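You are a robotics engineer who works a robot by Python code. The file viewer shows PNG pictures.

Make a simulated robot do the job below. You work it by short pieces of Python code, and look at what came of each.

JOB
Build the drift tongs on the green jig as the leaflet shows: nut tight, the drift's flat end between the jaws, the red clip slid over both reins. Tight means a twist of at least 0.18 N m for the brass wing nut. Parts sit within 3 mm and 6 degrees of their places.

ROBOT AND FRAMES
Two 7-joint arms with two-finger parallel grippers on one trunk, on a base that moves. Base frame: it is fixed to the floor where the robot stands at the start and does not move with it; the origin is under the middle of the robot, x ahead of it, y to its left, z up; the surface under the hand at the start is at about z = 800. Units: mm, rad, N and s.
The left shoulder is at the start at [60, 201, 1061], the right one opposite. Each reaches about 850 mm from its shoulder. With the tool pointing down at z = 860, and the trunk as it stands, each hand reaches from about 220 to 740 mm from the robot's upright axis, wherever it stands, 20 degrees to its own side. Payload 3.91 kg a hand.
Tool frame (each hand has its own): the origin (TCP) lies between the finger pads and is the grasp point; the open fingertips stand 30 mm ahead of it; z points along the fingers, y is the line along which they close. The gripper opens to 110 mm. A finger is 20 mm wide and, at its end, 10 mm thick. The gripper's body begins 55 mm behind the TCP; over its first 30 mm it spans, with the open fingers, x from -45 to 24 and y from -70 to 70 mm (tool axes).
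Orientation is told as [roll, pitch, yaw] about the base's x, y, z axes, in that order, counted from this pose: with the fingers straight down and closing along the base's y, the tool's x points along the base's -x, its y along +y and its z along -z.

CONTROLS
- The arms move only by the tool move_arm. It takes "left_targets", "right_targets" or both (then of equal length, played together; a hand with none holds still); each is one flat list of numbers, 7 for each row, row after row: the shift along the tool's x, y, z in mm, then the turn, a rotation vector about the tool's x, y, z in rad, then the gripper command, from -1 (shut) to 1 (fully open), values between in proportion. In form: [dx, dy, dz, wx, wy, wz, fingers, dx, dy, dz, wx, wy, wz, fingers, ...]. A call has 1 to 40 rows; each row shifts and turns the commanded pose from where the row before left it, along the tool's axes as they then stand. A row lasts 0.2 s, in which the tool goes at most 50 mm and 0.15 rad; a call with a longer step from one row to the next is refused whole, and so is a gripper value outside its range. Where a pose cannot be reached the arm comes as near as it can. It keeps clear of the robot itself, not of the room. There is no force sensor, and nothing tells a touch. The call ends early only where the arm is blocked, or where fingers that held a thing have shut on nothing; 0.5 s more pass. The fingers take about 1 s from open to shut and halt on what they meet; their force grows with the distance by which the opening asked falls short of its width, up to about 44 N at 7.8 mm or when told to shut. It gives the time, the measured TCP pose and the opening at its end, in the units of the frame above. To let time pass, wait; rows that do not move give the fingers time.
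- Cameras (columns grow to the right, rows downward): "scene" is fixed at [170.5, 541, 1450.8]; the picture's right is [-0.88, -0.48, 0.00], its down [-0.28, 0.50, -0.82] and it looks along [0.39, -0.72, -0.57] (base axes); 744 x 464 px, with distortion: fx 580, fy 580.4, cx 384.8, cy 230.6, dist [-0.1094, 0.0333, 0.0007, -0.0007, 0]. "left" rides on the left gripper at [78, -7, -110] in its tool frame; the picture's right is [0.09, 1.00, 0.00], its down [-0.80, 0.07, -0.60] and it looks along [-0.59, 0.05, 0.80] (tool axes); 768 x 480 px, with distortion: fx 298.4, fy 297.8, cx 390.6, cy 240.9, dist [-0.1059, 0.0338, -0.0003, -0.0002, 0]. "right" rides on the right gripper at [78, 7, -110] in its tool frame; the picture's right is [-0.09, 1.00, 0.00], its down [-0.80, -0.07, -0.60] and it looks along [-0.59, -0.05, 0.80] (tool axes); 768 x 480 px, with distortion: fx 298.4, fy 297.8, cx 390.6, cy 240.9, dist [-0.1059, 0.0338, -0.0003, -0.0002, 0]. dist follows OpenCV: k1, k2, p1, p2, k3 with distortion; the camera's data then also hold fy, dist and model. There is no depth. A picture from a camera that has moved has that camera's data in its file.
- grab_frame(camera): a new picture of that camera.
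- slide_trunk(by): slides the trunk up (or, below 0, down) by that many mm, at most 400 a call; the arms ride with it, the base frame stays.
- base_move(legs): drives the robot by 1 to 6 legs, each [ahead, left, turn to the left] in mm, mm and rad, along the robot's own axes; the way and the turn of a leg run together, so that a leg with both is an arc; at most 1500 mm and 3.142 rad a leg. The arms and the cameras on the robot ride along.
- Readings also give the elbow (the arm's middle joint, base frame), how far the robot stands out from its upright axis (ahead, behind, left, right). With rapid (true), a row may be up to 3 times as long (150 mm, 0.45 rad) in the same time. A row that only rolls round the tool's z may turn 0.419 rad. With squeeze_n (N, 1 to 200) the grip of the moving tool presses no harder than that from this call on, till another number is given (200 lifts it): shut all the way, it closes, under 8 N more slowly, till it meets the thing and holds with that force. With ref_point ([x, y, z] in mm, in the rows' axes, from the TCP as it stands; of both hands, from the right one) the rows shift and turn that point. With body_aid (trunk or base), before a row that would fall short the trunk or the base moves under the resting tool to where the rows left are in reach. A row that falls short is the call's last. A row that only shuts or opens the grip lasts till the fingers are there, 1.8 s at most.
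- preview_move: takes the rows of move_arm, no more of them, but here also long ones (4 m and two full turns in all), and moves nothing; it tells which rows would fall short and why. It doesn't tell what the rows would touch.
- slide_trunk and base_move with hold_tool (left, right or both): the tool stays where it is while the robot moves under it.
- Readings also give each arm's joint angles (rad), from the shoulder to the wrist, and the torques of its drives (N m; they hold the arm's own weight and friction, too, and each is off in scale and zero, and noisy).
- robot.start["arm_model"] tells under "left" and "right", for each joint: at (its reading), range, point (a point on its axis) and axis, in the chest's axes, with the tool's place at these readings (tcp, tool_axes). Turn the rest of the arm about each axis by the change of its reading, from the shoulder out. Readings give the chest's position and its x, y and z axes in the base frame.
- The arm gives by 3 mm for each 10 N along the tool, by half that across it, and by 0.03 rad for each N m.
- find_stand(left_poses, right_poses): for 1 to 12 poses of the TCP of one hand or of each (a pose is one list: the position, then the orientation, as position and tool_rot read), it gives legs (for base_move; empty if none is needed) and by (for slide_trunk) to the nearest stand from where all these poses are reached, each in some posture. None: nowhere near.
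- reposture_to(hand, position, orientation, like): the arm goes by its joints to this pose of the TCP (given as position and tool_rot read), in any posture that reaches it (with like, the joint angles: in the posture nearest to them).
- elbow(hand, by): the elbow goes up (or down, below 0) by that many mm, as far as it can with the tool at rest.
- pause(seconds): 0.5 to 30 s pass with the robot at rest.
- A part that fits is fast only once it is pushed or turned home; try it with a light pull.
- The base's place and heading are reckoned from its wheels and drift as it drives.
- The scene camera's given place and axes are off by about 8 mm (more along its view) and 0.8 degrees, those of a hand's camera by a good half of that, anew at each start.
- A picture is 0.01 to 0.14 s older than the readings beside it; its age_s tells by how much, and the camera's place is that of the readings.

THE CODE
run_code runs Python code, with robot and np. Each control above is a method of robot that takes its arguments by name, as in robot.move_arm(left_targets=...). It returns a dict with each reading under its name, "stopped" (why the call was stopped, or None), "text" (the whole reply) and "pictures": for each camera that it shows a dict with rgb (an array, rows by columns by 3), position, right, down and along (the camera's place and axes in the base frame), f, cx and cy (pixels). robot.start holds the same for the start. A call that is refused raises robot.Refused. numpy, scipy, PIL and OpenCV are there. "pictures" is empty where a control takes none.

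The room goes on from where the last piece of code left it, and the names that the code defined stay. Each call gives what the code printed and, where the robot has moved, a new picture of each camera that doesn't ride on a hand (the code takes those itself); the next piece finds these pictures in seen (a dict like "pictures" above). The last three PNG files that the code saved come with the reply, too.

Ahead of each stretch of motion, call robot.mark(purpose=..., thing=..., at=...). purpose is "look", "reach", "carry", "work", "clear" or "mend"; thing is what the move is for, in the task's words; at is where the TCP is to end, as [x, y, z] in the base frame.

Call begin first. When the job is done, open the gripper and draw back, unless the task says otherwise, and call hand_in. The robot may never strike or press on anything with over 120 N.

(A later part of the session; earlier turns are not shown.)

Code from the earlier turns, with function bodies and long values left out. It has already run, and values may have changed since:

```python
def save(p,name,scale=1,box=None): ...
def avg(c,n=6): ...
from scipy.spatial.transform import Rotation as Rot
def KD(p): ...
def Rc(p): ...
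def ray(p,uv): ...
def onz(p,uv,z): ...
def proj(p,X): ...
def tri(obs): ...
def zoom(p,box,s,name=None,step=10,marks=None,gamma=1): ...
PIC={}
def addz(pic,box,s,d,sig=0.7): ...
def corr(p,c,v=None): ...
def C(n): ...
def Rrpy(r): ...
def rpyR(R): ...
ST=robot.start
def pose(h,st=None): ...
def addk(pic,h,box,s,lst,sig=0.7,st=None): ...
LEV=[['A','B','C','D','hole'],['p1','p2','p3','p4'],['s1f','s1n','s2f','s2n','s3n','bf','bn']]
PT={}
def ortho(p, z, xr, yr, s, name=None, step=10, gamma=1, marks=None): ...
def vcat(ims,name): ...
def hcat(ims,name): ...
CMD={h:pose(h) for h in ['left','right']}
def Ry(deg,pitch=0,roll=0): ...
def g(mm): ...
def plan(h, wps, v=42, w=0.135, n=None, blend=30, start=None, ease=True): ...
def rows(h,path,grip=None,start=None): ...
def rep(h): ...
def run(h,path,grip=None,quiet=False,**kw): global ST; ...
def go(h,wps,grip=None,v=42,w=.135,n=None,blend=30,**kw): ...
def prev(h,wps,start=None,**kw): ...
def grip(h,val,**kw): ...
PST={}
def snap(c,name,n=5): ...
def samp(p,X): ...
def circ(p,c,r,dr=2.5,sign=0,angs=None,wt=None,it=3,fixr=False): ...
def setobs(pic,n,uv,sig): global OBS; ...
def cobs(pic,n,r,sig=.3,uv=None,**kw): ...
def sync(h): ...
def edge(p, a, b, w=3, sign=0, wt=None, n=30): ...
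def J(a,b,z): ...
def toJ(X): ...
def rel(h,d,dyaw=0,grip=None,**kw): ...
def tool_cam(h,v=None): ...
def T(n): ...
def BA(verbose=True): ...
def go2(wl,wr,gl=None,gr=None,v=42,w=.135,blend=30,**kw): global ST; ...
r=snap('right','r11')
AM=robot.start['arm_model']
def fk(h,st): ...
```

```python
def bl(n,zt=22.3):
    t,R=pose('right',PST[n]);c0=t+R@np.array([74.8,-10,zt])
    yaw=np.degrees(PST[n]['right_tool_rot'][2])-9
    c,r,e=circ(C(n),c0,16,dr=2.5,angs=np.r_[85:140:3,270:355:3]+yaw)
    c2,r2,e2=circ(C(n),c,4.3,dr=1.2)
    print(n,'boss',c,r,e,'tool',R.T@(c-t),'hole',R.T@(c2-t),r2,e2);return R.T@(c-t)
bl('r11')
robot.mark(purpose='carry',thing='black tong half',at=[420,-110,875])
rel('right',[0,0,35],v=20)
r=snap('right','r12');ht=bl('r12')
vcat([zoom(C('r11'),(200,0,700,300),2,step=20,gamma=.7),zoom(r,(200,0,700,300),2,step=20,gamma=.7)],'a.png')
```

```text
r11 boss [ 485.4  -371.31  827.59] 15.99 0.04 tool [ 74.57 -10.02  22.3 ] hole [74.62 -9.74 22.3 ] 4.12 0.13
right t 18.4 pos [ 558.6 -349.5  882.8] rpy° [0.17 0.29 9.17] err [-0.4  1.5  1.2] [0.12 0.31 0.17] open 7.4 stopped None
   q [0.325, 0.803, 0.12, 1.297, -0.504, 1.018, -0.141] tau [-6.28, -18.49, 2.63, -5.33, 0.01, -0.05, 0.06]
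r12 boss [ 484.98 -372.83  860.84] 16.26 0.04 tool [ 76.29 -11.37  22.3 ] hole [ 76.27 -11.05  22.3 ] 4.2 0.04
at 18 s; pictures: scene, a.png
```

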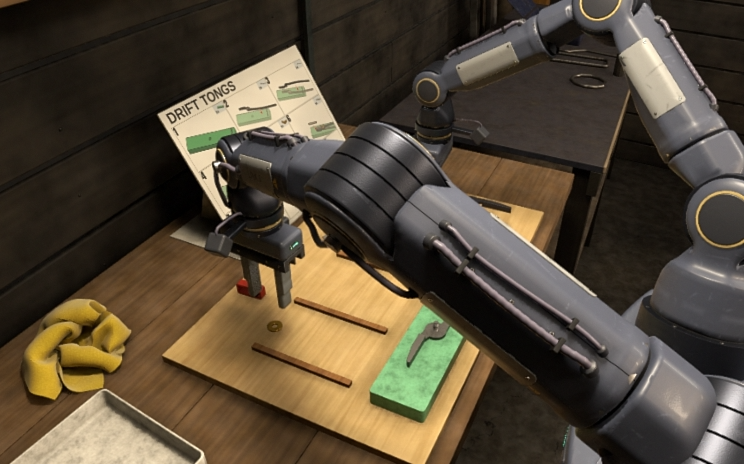

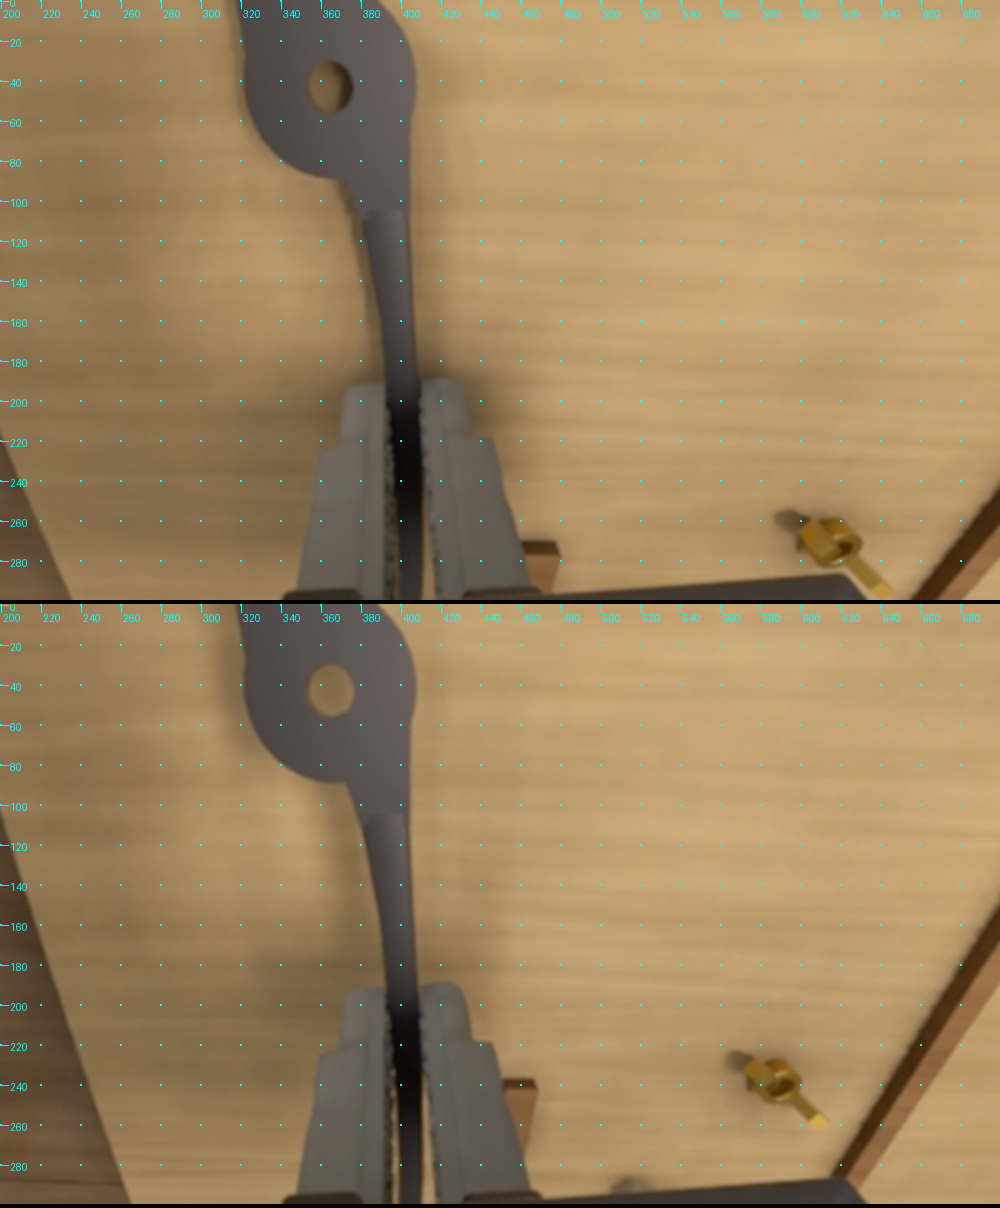

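```python
MNT={h:tool_cam(h,np.zeros(6)) for h in ['left','right']}
for h in MNT: print(MNT[h]['position'])
def tp(n):
    h,p=PIC[n];R=Rc(corr(p,h,np.zeros(6)))@Rc(MNT[h]).T;return np.array(p['position'])-R@MNT[h]['position'],R
for n in PST:
    h=PIC[n][0]
    if h!='scene':
        t,R=tp(n);t2,R2=pose(h,PST[n]);print(n,t,t-t2,np.degrees(Rot.from_matrix(R@R2.T).as_rotvec()))
for i in range(3):
    q=robot.grab_frame(camera='right');print(q['pictures']['right']['position'],q['taken'],q['text'])
```

```text
[  78.55   -7.13 -109.48]
[  77.93    7.13 -109.14]
l1 [494.76 -36.66 895.78] [-1.14  1.54 -0.22] [ 0.18 -0.09  0.18]
l2 [494.12 -37.02 848.69] [ 0.92 -0.62  0.49] [0.21 0.02 0.15]
l3 [493.76 -36.78 849.3 ] [ 0.26 -0.08  0.6 ] [0.34 0.04 0.14]
l4 [ 387.5  -111.51  880.21] [-0.7   1.09  0.91] [0.24 0.04 0.21]
r4 [ 387.28 -394.19 1100.61] [-0.02  0.01 -0.09] [0.05 0.06 0.  ]
l5 [ 387.97 -111.14  870.61] [ 0.27  2.16 -0.29] [0.29 0.1  0.16]
r5 [ 387.02 -394.21 1100.74] [ 0.02  0.09 -0.06] [ 0.05  0.04 -0.  ]
l6 [ 387.99 -111.17  870.56] [ 0.29  2.13 -0.34] [0.33 0.08 0.15]
r6 [ 387.1  -393.99 1100.62] [ 0.1   0.11 -0.08] [0.05 0.05 0.  ]
l7 [ 388.02 -111.22  870.6 ] [ 0.32  2.08 -0.3 ] [0.3  0.06 0.14]
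l8 [ 386.84 -112.76  871.01] [-0.46 -0.46 -1.29] [0.19 0.21 0.01]
r8 [ 387.08 -394.19 1100.61] [-0.02  0.11 -0.09] [ 0.06  0.06 -0.01]
r9 [ 557.88 -350.21  894.3 ] [ 0.88 -0.31  0.  ] [ 0.08  0.06 -0.03]
l9 [631.36  53.44 904.4 ] [ 0.46 -0.06  0.9 ] [ 0.18 -0.02  0.11]
r10 [ 557.81 -351.17  848.22] [ 0.81 -1.17 -1.48] [-0.04 -0.15  0.04]
r11 [ 559.23 -350.38  848.99] [ 1.73 -0.78 -0.71] [-0.13 -0.07 -0.06]
r12 [ 558.71 -351.53  884.34] [ 0.11 -2.03  1.54] [-0.12 -0.07  0.07]
[ 481.1 -357.   993.8]  taken
[ 481.1 -357.   993.8]  taken
[ 481.1 -357.   993.8]  taken
at 18 s; pictures: none, as the robot has not moved
```

```python
for c in ['left','right']: PST[c+'0']={k:v for k,v in robot.start.items() if k!='pictures'}
A=[]
for n in ['left0','right0','l1','l2','l3','l4','l5','l8','r9','l9','r10','r11','r12']:
    h,p=PIC[n];t,R=pose(h,PST[n]);M=R.T@Rc(p);sg=1 if h=='left' else -1
    A.append([*(R.T@(p['position']-t))*[1,sg,1],np.degrees(np.arcsin(M[0,0]*sg)),np.degrees(np.arccos(M[2,2]))])
A=np.array(A);print(A.mean(0),A.std(0))
ya,ti=np.radians(A.mean(0)[3:])
for h,sg in [('left',1),('right',-1)]:
    q=dict(PIC[h+'0'][1]);q['position']=np.array([78.,-6.9*sg,-109.9])
    q['right']=np.array([np.sin(ya)*sg,np.cos(ya),0]);q['along']=np.array([-np.sin(ti)*np.cos(ya),np.sin(ti)*np.sin(ya)*sg,np.cos(ti)]);q['down']=np.cross(q['along'],q['right'])
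    MNT[h]=q;print(Rc(q).T)
def tool_cam(h,v=None): return corr(MNT[h],h,v)
def setpose(n,t,R):
    h,p=PIC[n];p=dict(p);p['position']=t+R@MNT[h]['position']
    for k in ['right','down','along']: p[k]=R@MNT[h][k]
    PIC[n]=(h,p)
def fuse(n):
    h=PIC[n][0]
    if h=='scene': return
    t,R=tp(n);t2,R2=pose(h,PST[n]);setpose(n,(t+t2)/2,Rot.from_matrix([R,R2]).mean().as_matrix())
for n in PST: fuse(n)
def snap(c,name,n=5):
    PIC[name]=(c,avg(c,n));PST[name]={k:v for k,v in ST.items() if k!='pictures'};fuse(name);return C(name)
cobs('r10','bhole',16,dr=2,sign=1,wt=[1,.3,-1],angs=np.r_[85:140:3,270:355:3])
cobs('r9','bhole',16,dr=2,sign=1,wt=[1,.3,-1],angs=np.r_[85:190:3,270:355:3])
FIX={'hole':(840.6,.5)}
BA()
HO=PT['hole'].copy()
u=(PT['p1']+PT['p2']+PT['p3']+PT['p4'])/4-HO;u[2]=0;u/=np.linalg.norm(u);vv=np.array([-u[1],u[0],0])
def bl(n,zt=22.3):
    c,r,e=circ(T(n),[75,-10.5,zt],16,dr=2.5,angs=189-np.r_[85:140:3,270:355:3])
    c2,r2,e2=circ(T(n),c,4.3,dr=1.2)
    print(n,'boss',c,r,e,'hole',c2,r2,e2);return c
for n in ['r10','r11','r12']: ht=bl(n);print(tp(n)[0])
print(tool_cam('left')['position'],tool_cam('right')['position'])
```

```text
[  78.15   -6.89 -109.53    5.03   36.52] [1.   0.83 0.97 0.07 0.09]
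[[ 0.09  1.    0.  ]
 [-0.8   0.07 -0.6 ]
 [-0.59  0.05  0.8 ]]
[[-0.09  1.    0.  ]
 [-0.8  -0.07 -0.6 ]
 [-0.59 -0.05  0.8 ]]
r10 bhole [ 484.23 -371.48  826.41] 16.17 0.03
r9 bhole [ 484.57 -372.29  826.41] 15.98 0.05
rms 0.5124150720977069 known [-0.2 -0.1  0.4  0.8  0.1 -0.6  0.2 -1.  -0.3  0.7  0.3 -0.1 -0.5 -0.7 -0.1 -0.5  1.  -0.2 -0.5  0.7  0.2  0.9] dfinger [-0.41  1.22]
   left0 [0.18 0.15 0.04] [ 0.02 -0.02 -0.02]
   right0 [0.15 0.26 0.19] [-0.02 -0.01 -0.04]
   l1 [-0.45 -0.17  0.32] [-0.    0.01 -0.04]
   l2 [-0.33 -0.14 -0.08] [-0.01 -0.    0.02]
   l3 [ 0.19 -0.2  -0.01] [-0.   -0.    0.03]
   l4 [ 0.01 -0.06  0.03] [ 0.01  0.02 -0.08]
   l8 [ 0.22 -0.32  0.04] [-0.   -0.   -0.03]
   r9 [-0.08  0.33  0.04] [ 0.05 -0.04 -0.09]
   l9 [-0.19  0.39  0.05] [ 0.01  0.03 -0.05]
   r10 [ 0.19 -0.2   0.02] [-0.01 -0.    0.03]
scene [ 3.16 -1.67  1.05] [-0.1  -0.14 -0.48]
left [-3.72  4.06 -5.53] [ 0.   -0.62 -0.11]
right [-4.93 -2.89  2.15] [-0.17 -0.46 -0.21]
A [ 448.72 -195.57  839.71] [0.64 0.69 0.62]
B [ 370.13 -200.06  839.51] [0.57 0.68 0.61]
C [430.47 105.9  839.76] [0.75 0.8  0.64]
D [351.85 101.49 839.59] [0.7  0.78 0.64]
bf [ 640.72 -301.77  821.2 ] [1.03 0.94 0.73]
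bhole [ 484.35 -371.3   826.5 ] [0.48 0.44 1.17]
bn [ 601.27 -304.03  821.12] [0.95 0.9  0.72]
hole [399.71 -35.24 839.78] [0.37 0.39 0.41]
nut [ 593.34 -209.06  822.01] [0.68 0.62 0.88]
p1 [ 435.38 -178.66  848.94] [0.62 0.67 0.73]
p2 [ 418.49 -179.5   848.89] [0.6  0.66 0.73]
p3 [ 397.9  -180.75  848.96] [0.58 0.66 0.73]
p4 [ 380.57 -181.8   849.01] [0.57 0.65 0.72]
s1f [631.37 104.03 821.4 ] [0.55 0.57 0.71]
s1n [467.22  93.58 821.37] [0.57 0.54 0.66]
s2f [638.33 -10.84 821.17] [0.55 0.57 0.7 ]
s2n [474.19 -21.23 821.06] [0.4  0.44 0.66]
s3f [ 646.77 -150.69  821.18] [0.81 0.66 0.7 ]
s3n [ 482.49 -160.73  821.17] [0.46 0.51 0.64]
stud [504.87  41.1  844.85] [0.38 0.42 0.94]
stud2 [400.27 -35.27 860.8 ] [0.51 0.58 1.01]
washer [631.48  52.31 816.12] [0.44 0.46 0.73]
r10 boss [75.53 -8.78 22.3 ] 16.08 0.03 hole [75.63 -8.54 22.3 ] 4.16 0.15
[ 557.38 -350.44  848.55]
r11 boss [76.13 -9.06 22.3 ] 16.09 0.04 hole [76.18 -8.78 22.3 ] 4.14 0.14
[ 558.34 -349.84  848.94]
r12 boss [76.13 -9.08 22.3 ] 16.07 0.04 hole [76.11 -8.75 22.3 ] 4.16 0.04
[ 558.63 -350.37  883.16]
[  77.7   -10.6  -116.76] [  79.48    2.08 -106.45]
at 18 s; pictures: none, as the robot has not moved
```

```python
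Rb=Ry(-81.5);ht=np.array([76.1,-9.0,21.9])
tg=np.array([400.0,-35.3,873.5])-Rb@ht;print(tg)
c=CMD['right'][0]
go('right',[((c[0]-12,c[1]+20,925),Ry(3)),((tg[0],tg[1],925),Rb),(tg,Rb)],v=32,w=.12)
r=snap('right','r13');p=snap('left','l13');s=snap('scene','s13')
print(tp('r13')[0]);bl('r13')
save(r,'a.png',2);hcat([zoom(r,(315,0,415,100),8,None,10,gamma=.7),zoom(p,(50,200,170,330),6,None,10,gamma=.6)],'b.png')
```

```text
[ 420.15 -109.23  895.4 ]
right t 19.6 pos [ 530.2 -303.   926.6] rpy° [ 0.   -0.29 -7.91] err [ 110.05 -193.77   31.2 ] [-0.22 -0.22 73.59] open 0.0 stopped stopped in row 5 (right hand): the held thing left the tool; the commanded pose is now the measured one
   q [0.204, 0.658, 0.087, 1.473, -0.478, 1.009, 0.26] tau [-4.91, -15.11, 2.55, -4.81, 0.08, 0.05, 0.02]
time: 19.6
left_position: [630.9, 53.3, 903.8]
left_tool_rot: [0.002, 0.001, -1.569]
left_opening: 44.9
left_joint angles: [-0.19, 1.161, 0.19, 0.878, -0.539, 1.257, -1.086]
left_joint torques: [-7.17, -18.76, 1.6, -4.16, -0.05, -0.14, 0.12]
left_elbow: [363.5, 192.1, 1205.9]
right_position: [530.2, -303.0, 926.6]
right_tool_rot: [0.0, -0.005, -0.138]
right_opening: 0.0
right_joint angles: [0.204, 0.658, 0.087, 1.473, -0.478, 1.009, 0.26]
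right_joint torques: [-4.91, -15.11, 2.55, -4.81, 0.08, 0.05, 0.02]
right_elbow: [260.9, -334.2, 1299.6]
right joints allow a turn about the tool's z of: [3.665, -3.491]
trunk travel left (down, up): [-504.0, 86.0]
robot x, y, heading: [1.3, 2.2, -0.005]
stands out: [687.0, 287.0, 287.0, 399.0]
chest position: [2.6, -1.2, 1060.1]
chest axes: [[1.0, 0.0, -0.0028], [0.0, 1.0, 0.0008], [0.0028, -0.0008, 1.0]]
stopped in row 5 (right hand): the held thing left the tool; the commanded pose is now the measured one
[ 530.23 -302.39  925.75]
r13 boss [ 74.94 -10.27  22.3 ] 16.57 1.14 hole [ 75.61 -11.92  22.3 ] 4.64 0.58
at 20 s; pictures: scene, a.png, b.png
```

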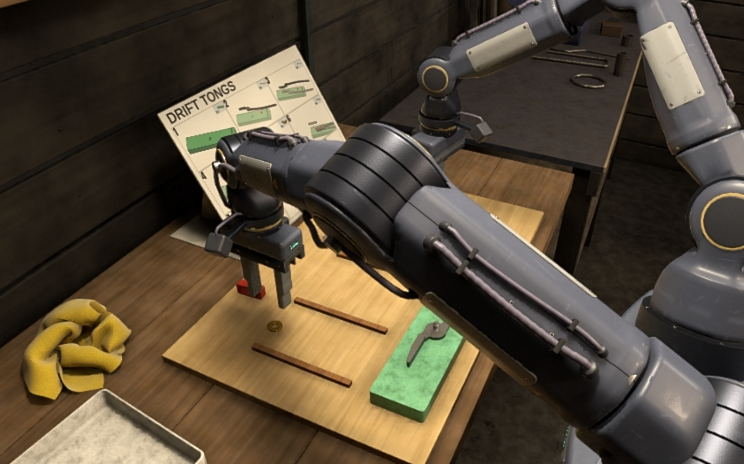

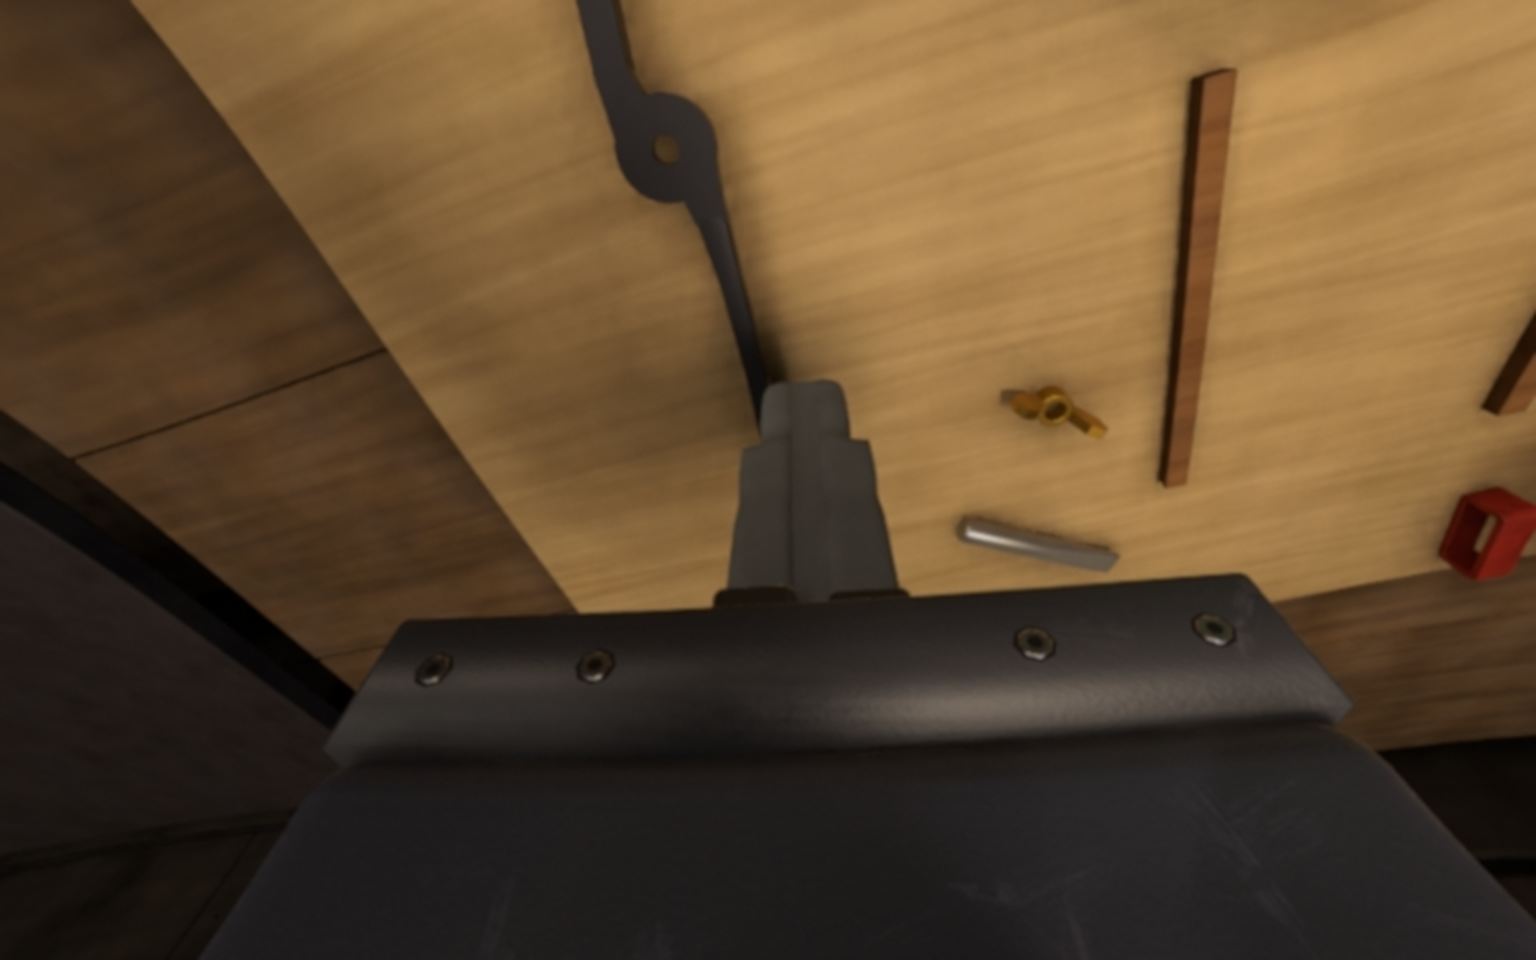

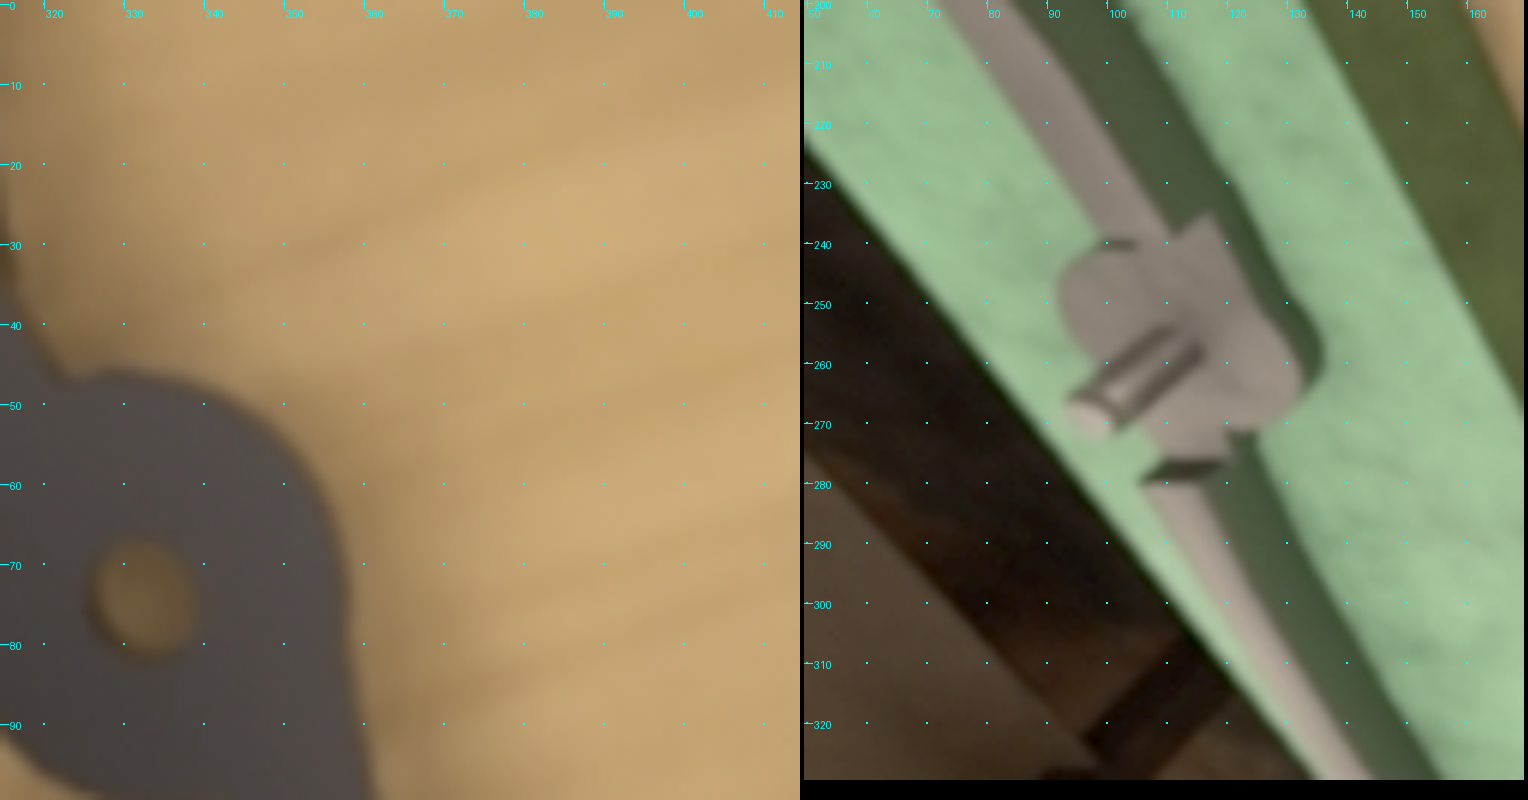

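```python
CMD['right']=tp('r13')
r=C('r13')
c=circ(r,onz(r,(333,74),826.5),16,dr=2,sign=1,wt=[1,.3,-1],angs=np.r_[85:180:3,270:350:3]);print(c)
ortho(r,823,(430,720),(-390,-150),4,'a.png',10,.7)
```

```text
(array([ 467.01, -331.62,  826.5 ]), np.float64(16.01), 0.08)
at 20 s; pictures: a.png
```

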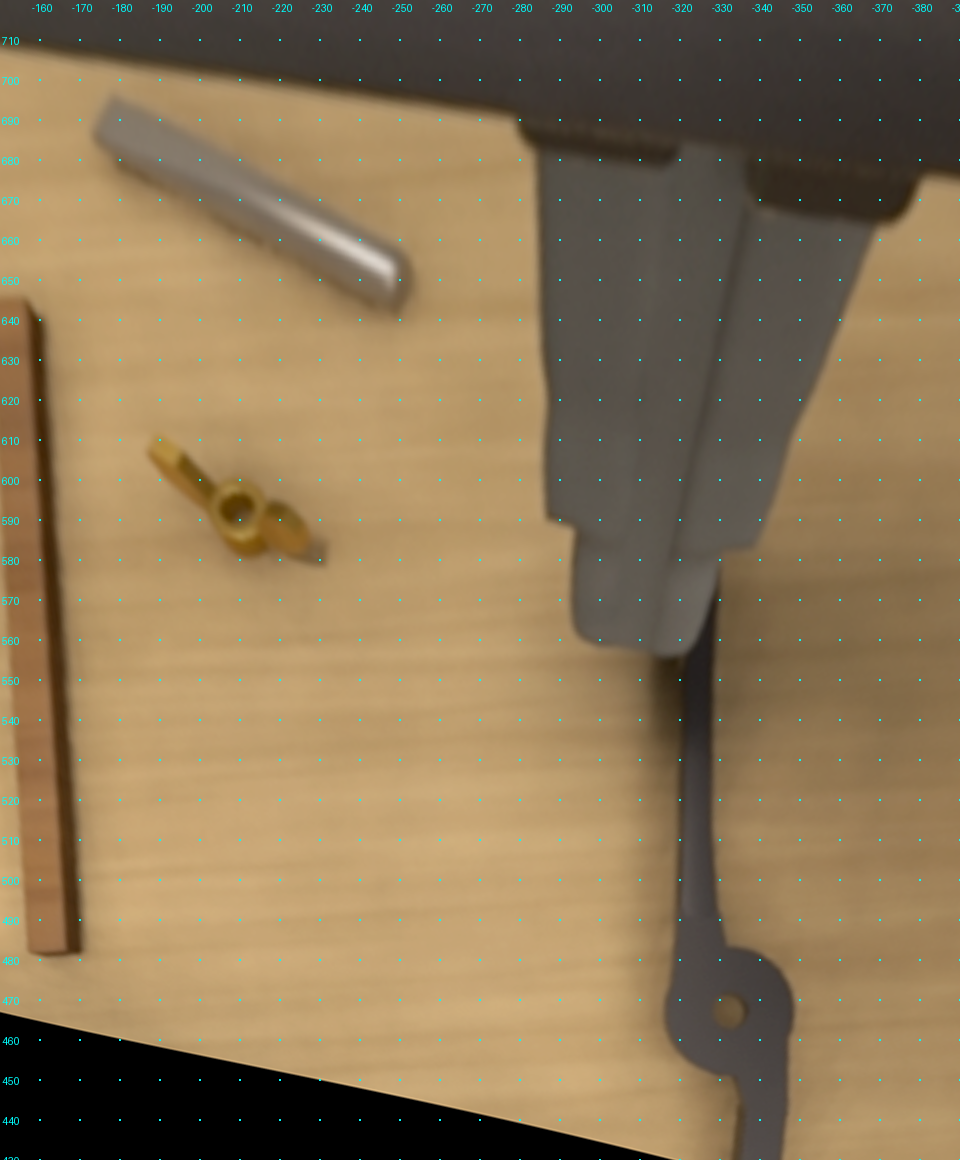

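```python
robot.mark(purpose='mend',thing='black tong half',at=[546,-325,845])
go('right',[((546,-324.8,875),Ry(-2)),((546,-324.8,864),None)],g(30),v=15)
r=snap('right','r14');print(tp('r14')[0])
print(circ(r,[467,-331.6,826.5],16,dr=2,sign=1,wt=[1,.3,-1],angs=np.r_[80:130:3,260:340:3]))
hcat([zoom(r,(250,0,600,320),2,step=20,gamma=.7),ortho(r,822,(440,640),(-370,-280),4,None,10,.7)],'a.png')
```

```text
right t 21.3 pos [ 545.2 -324.7  863.5] rpy° [-0.06  0.11 -2.29] err [-0.8  0.1 -0.5] [-0.05  0.12 -0.29] open 30.3 stopped None
   q [0.278, 0.803, 0.082, 1.396, -0.508, 0.927, 0.12] tau [-5.72, -16.88, 2.2, -4.4, -0.05, -0.07, 0.09]
[ 545.85 -324.78  863.37]
(array([ 467.11, -331.16,  826.5 ]), np.float64(15.95), 0.04)
at 21 s; pictures: scene, a.png
```

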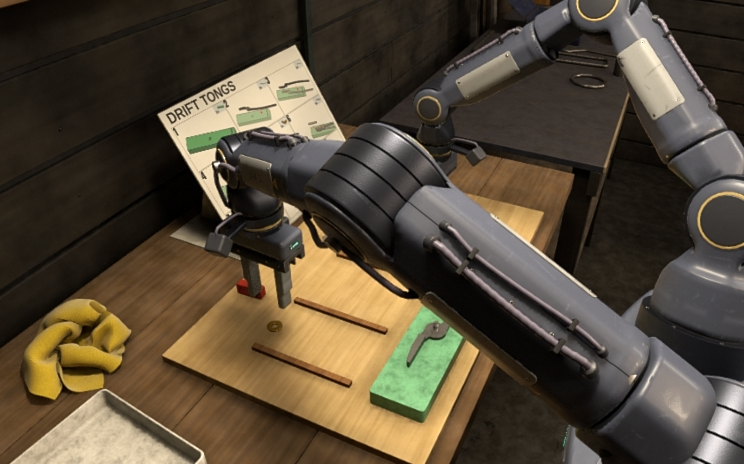

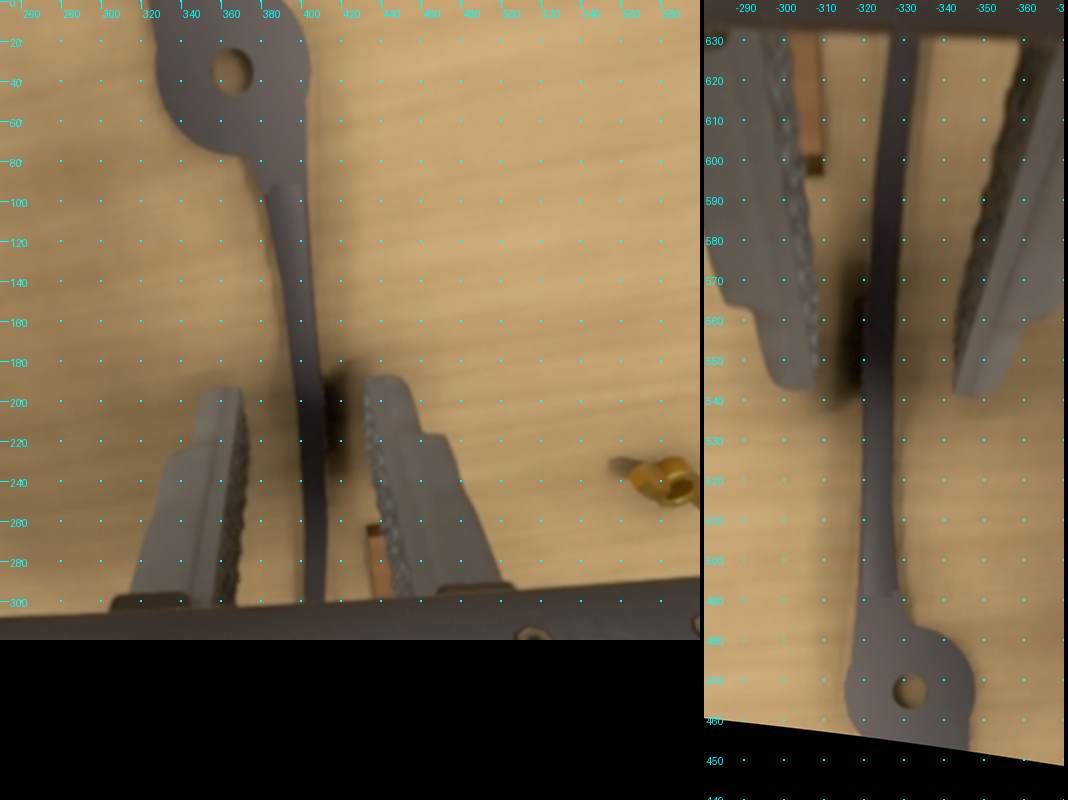

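```python
go('right',[((546,-323.6,844.8),Ry(-2))],v=8)
r=snap('right','r15');print(tp('r15')[0],fk('right',ST))
print(circ(r,[467,-331.6,826.5],16,dr=2,sign=1,wt=[1,.3,-1],angs=np.r_[80:120:3,260:340:3]))
```

```text
right t 22.5 pos [ 545.1 -324.5  845. ] rpy° [-0.06  0.   -2.35] err [-0.9 -0.9  0.2] [-0.06  0.   -0.35] open 30.3 stopped None
   q [0.281, 0.84, 0.072, 1.396, -0.517, 0.888, 0.129] tau [-5.18, -17.23, 2.23, -4.04, -0.03, -0.02, 0.02]
[ 546.02 -325.1   844.69] [ 544.55 -322.94  846.38]
(array([ 467.07, -332.57,  826.5 ]), np.float64(15.95), 0.04)
at 22 s; pictures: scene
```

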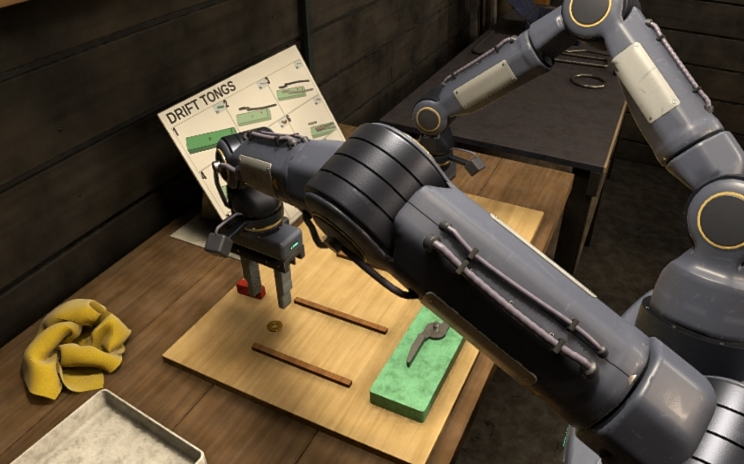

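```python
grip('right',-1)
r=snap('right','r16')
def bl(n,zt=18.5):
    c,r,e=circ(T(n),[78.5,-9.5,zt],16,dr=2.5,angs=189-np.r_[85:130:3,270:355:3])
    c2,r2,e2=circ(T(n),c,4.3,dr=1.2)
    print(n,'boss',c,r,e,'hole',c2,r2,e2);return c
bl('r15');bl('r16')
robot.mark(purpose='carry',thing='black tong half',at=[420,-112,871])
rel('right',[0,0,60],v=20)
r=snap('right','r17');ht=bl('r17')
vcat([zoom(C('r16'),(200,0,700,300),2,step=20,gamma=.7),zoom(r,(200,0,700,300),2,step=20,gamma=.7)],'a.png')
```

```text
right t 23.2 pos [ 545.5 -324.3  845. ] rpy° [ 0.    0.11 -2.18] err [-0.5 -0.7  0.2] [ 0.    0.11 -0.18] open 7.6 stopped None
   q [0.281, 0.84, 0.072, 1.395, -0.515, 0.89, 0.126] tau [-5.57, -17.24, 2.34, -3.88, 0.04, -0.04, 0.11]
r15 boss [ 78.59 -10.69  18.5 ] 16.0 0.03 hole [ 78.58 -10.38  18.5 ] 4.1 0.19
r16 boss [ 78.98 -10.09  18.5 ] 15.99 0.04 hole [79.   -9.83 18.5 ] 4.14 0.15
right t 24.6 pos [ 547.5 -322.9  905.5] rpy° [ 0.    0.29 -2.23] err [1.5 0.7 0.7] [ 0.01  0.29 -0.23] open 7.6 stopped None
   q [0.251, 0.735, 0.091, 1.379, -0.48, 1.018, 0.106] tau [-6.38, -17.53, 2.78, -5.33, -0.01, -0.06, 0.04]
r17 boss [78.99 -9.93 18.5 ] 15.96 0.03 hole [78.93 -9.81 18.5 ] 4.32 0.06
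at 25 s; pictures: scene, a.png
```

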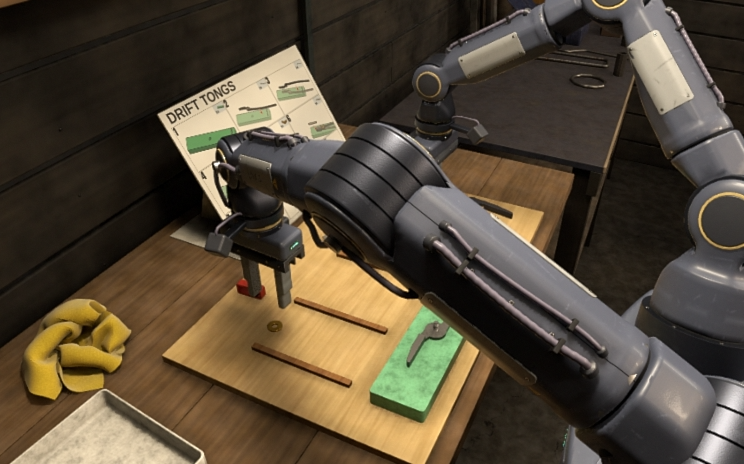

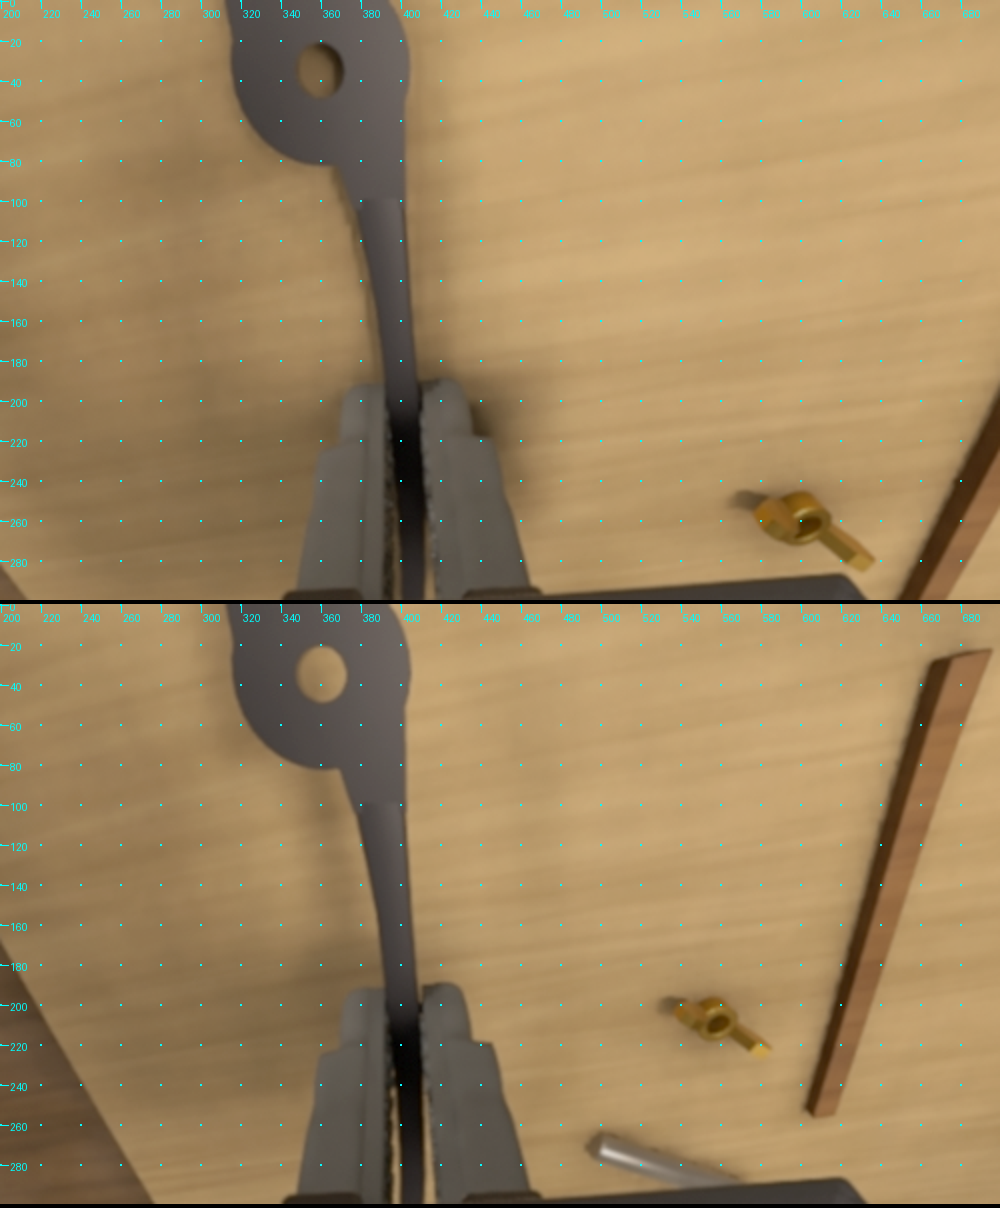

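```python
Rb=Ry(-82.2);ht=np.array([79,-9.95,18.7])
tg=np.array([400.0,-35.3,873.5])-Rb@ht;print(tg)
go('right',[((tg[0],tg[1],914),Rb),(tg,Rb)],v=20,w=.085,blend=12)
r=snap('right','r18');p=snap('left','l18');s=snap('scene','s18')
print(tp('r18')[0]);bl('r18')
save(r,'a.png',2);hcat([zoom(r,(315,0,415,100),8,None,10,gamma=.7),zoom(p,(50,200,170,330),6,None,10,gamma=.6)],'b.png')
```

```text
[ 420.58 -112.22  892.2 ]
right t 28.7 pos [ 419.6 -112.   893.4] rpy° [ -0.06   0.11 -82.05] err [-0.98  0.22  1.2 ] [0.11 0.07 0.15] open 7.6 stopped None
   q [-0.454, 0.656, -0.237, 1.932, -0.307, 0.677, 1.939] tau [-4.63, -13.17, 1.12, -3.79, -0.08, -0.09, 0.04]
[ 420.02 -111.76  892.63]
r18 boss [79.03 -9.72 18.5 ] 16.09 0.42 hole [ 79.12 -10.02  18.5 ] 4.1 0.42
at 29 s; pictures: scene, a.png, b.png
```

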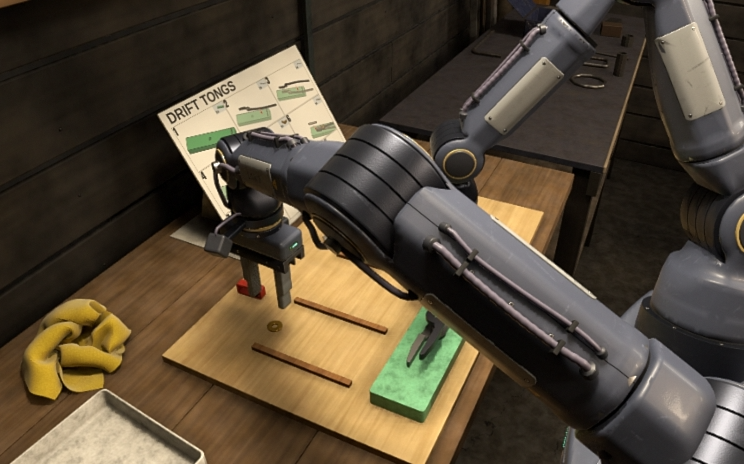

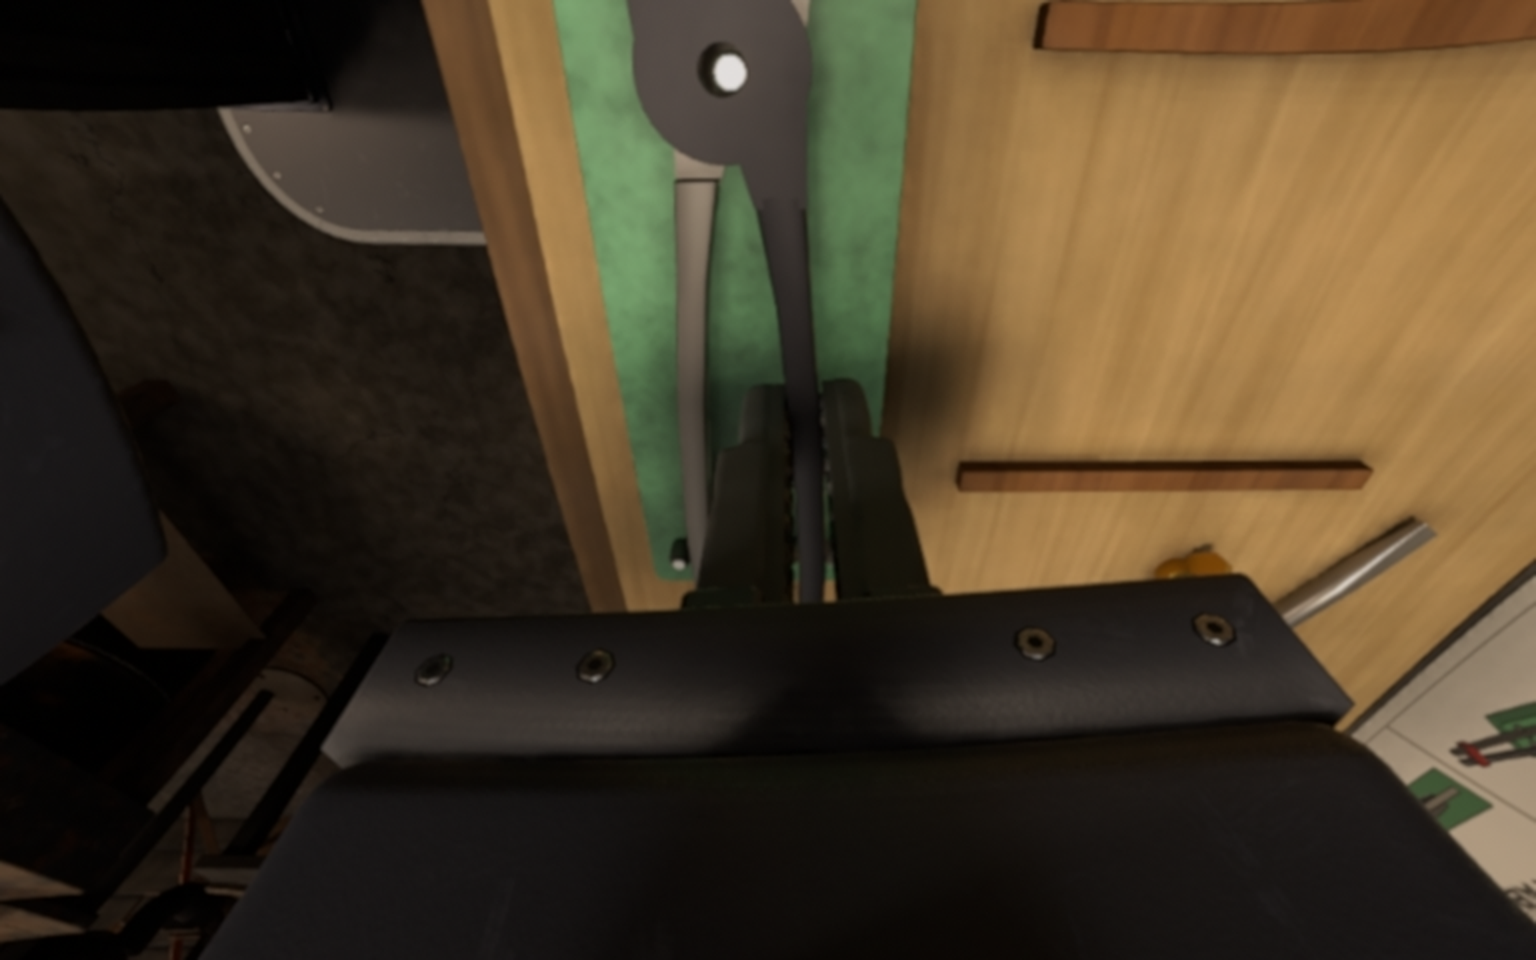

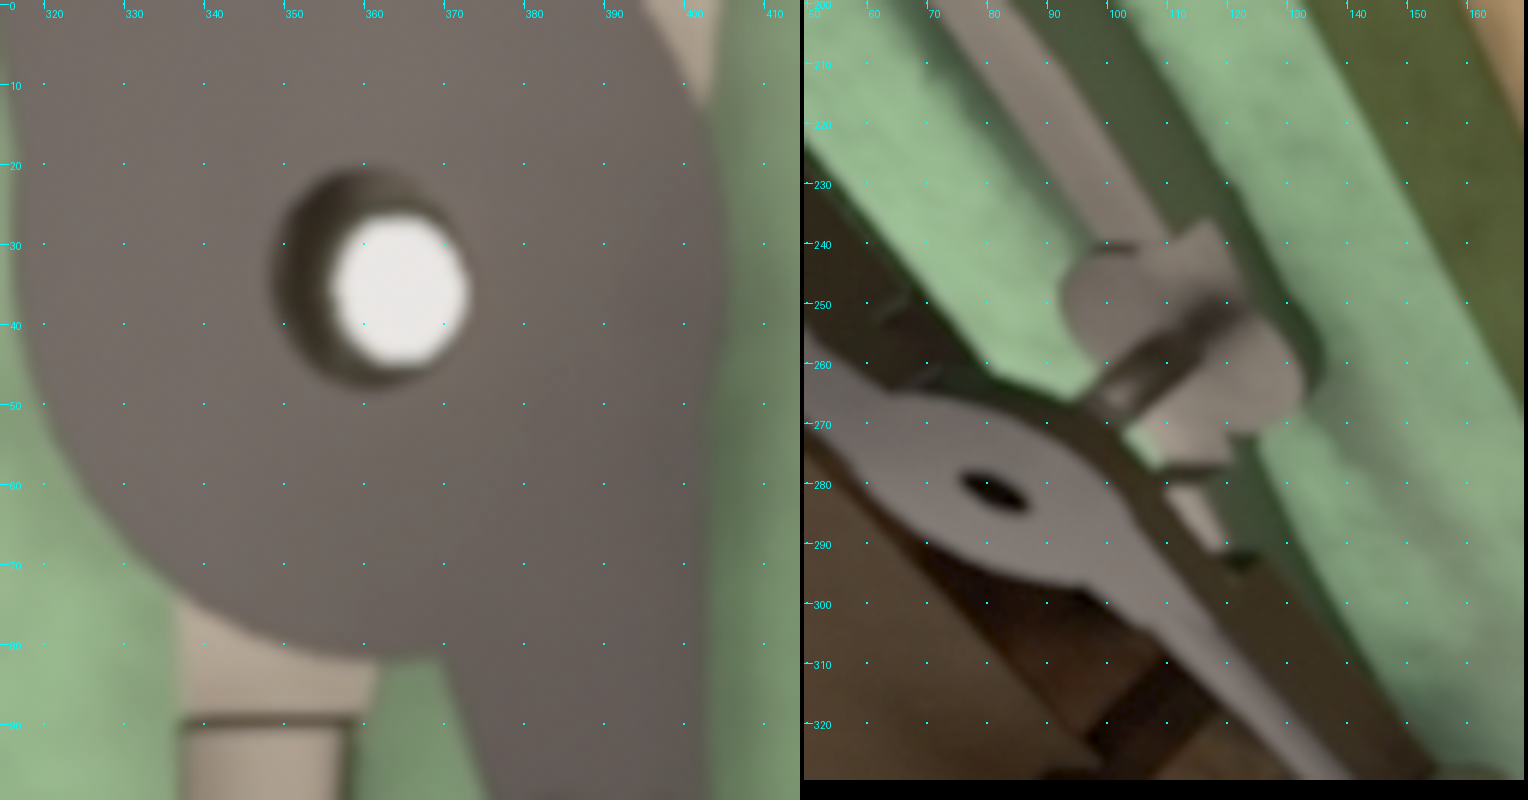

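```python
r=C('r18');t,R=tp('r18')
st=circ(r,[400,-35.3,861],3.06,sign=-1,dr=1.5);print(st)
hb=circ(T('r18'),ht,16,dr=1.2,angs=189-np.r_[85:130:3,270:355:3]);print(hb,t+R@hb[0])
print(tri([(r,proj(r,t+R@hb[0])),(C('l18'),(81.2,281.4))]),tri([(r,proj(r,st[0])),(C('l13'),(97.3,269.3))]))
for b,sg in [(-40,1),(40,-1)]:
    e=edge(r,J(0,b,840),J(70,b,840),3,sg,[-1,1,0]);print(toJ(e[0]),toJ(e[1]),e[2])
print('p4',toJ(onz(r,(339,281.5),849)),toJ(PT['p4']),toJ(PT['p1']),toJ(PT['p2']))
for dy,sg in [(4,1),(-4,-1)]:
    e=edge(T('r17'),(-55,-3+dy,24.7),(-35,-1.5+dy,24.7),2.5,sg);print(e,toJ(t+R@e[0]),toJ(t+R@e[1]))
for dy,sg in [(4,1),(-4,-1)]:
    e=edge(r,J(80,-17+dy,846),J(110,-18+dy,846),2.5,sg,[-1,1,0]);print(toJ(e[0]),toJ(e[1]),e[2])
ortho(T('r17'),24.7,(-70,90),(-30,30),6,'a.png',10,.7)
```

```text
(array([399.71, -35.33, 861.  ]), np.float64(3.16), 0.04)
(array([79.06, -9.75, 18.7 ]), np.float64(16.1), 0.08) [399.44 -34.75 874.19]
(array([399.59, -34.84, 874.94]), [array([0.2, 0.3]), array([-0.2, -0.1])]) (array([399.95, -35.63, 860.95]), [array([0.6, 0.9]), array([-0.5, -0.3])])
[ -0.   -39.69 840.  ] [ 70.   -39.59 840.  ] 0.05
[  0.    39.45 840.  ] [ 70.    39.72 840.  ] 0.05
p4 [145.26 -27.39 849.  ] [145.21 -27.56 849.01] [145.23  27.33 848.94] [145.1   10.43 848.89]
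(array([-55.11,   2.42,  24.7 ]), array([-35.03,   2.92,  24.7 ]), 0.03) [132.22  22.7  867.75] [112.17  21.58 867.82]
(array([-55.11,  -5.49,  24.7 ]), array([-35.07,  -4.51,  24.7 ]), 0.08) [132.87  14.82 867.76] [112.81  14.18 867.82]
[ 80.   -12.95 846.  ] [109.97 -14.78 846.  ] 0.28
[ 80.   -21.08 846.  ] [109.97 -22.78 846.  ] 0.14
at 29 s; pictures: a.png
```

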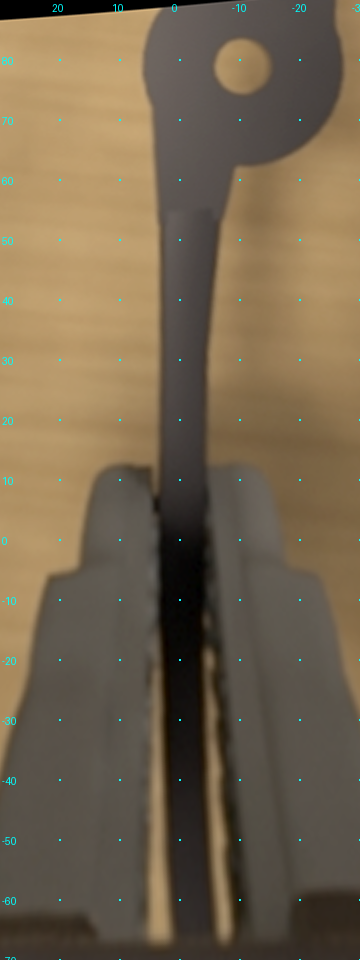

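```python
c=CMD['right'][0]
go('right',[(c+[.3,-.6,-3],None),(c+[.3,-.6,-11],None)],v=5)
r=snap('right','r19');p=snap('left','l19')
t,R=tp('r19');print(t)
st=circ(r,[400,-35.3,861],3.06,sign=-1,dr=1.5);print(st)
hb=circ(T('r19'),ht,16,dr=1.2,angs=189-np.r_[85:130:3,270:355:3]);print(hb,t+R@hb[0])
hcat([zoom(r,(315,0,415,100),6,None,10,gamma=.7),zoom(p,(50,200,170,330),5,None,10,gamma=.6)],'b.png')
```

```text
right t 30.0 pos [ 420.7 -113.3  881.6] rpy° [  0.06   0.11 -81.93] err [-0.18 -0.48  0.4 ] [ 0.12 -0.04  0.27] open 7.6 stopped None
   q [-0.445, 0.684, -0.243, 1.936, -0.309, 0.644, 1.939] tau [-5.17, -12.7, 1.42, -4.37, 0.05, 0.02, 0.11]
[ 420.75 -113.11  881.86]
(array([400.07, -35.92, 861.  ]), np.float64(3.17), 0.04)
(array([79.07, -9.7 , 18.7 ]), np.float64(16.13), 0.09) [400.11 -36.1  863.47]
at 30 s; pictures: scene, b.png
```

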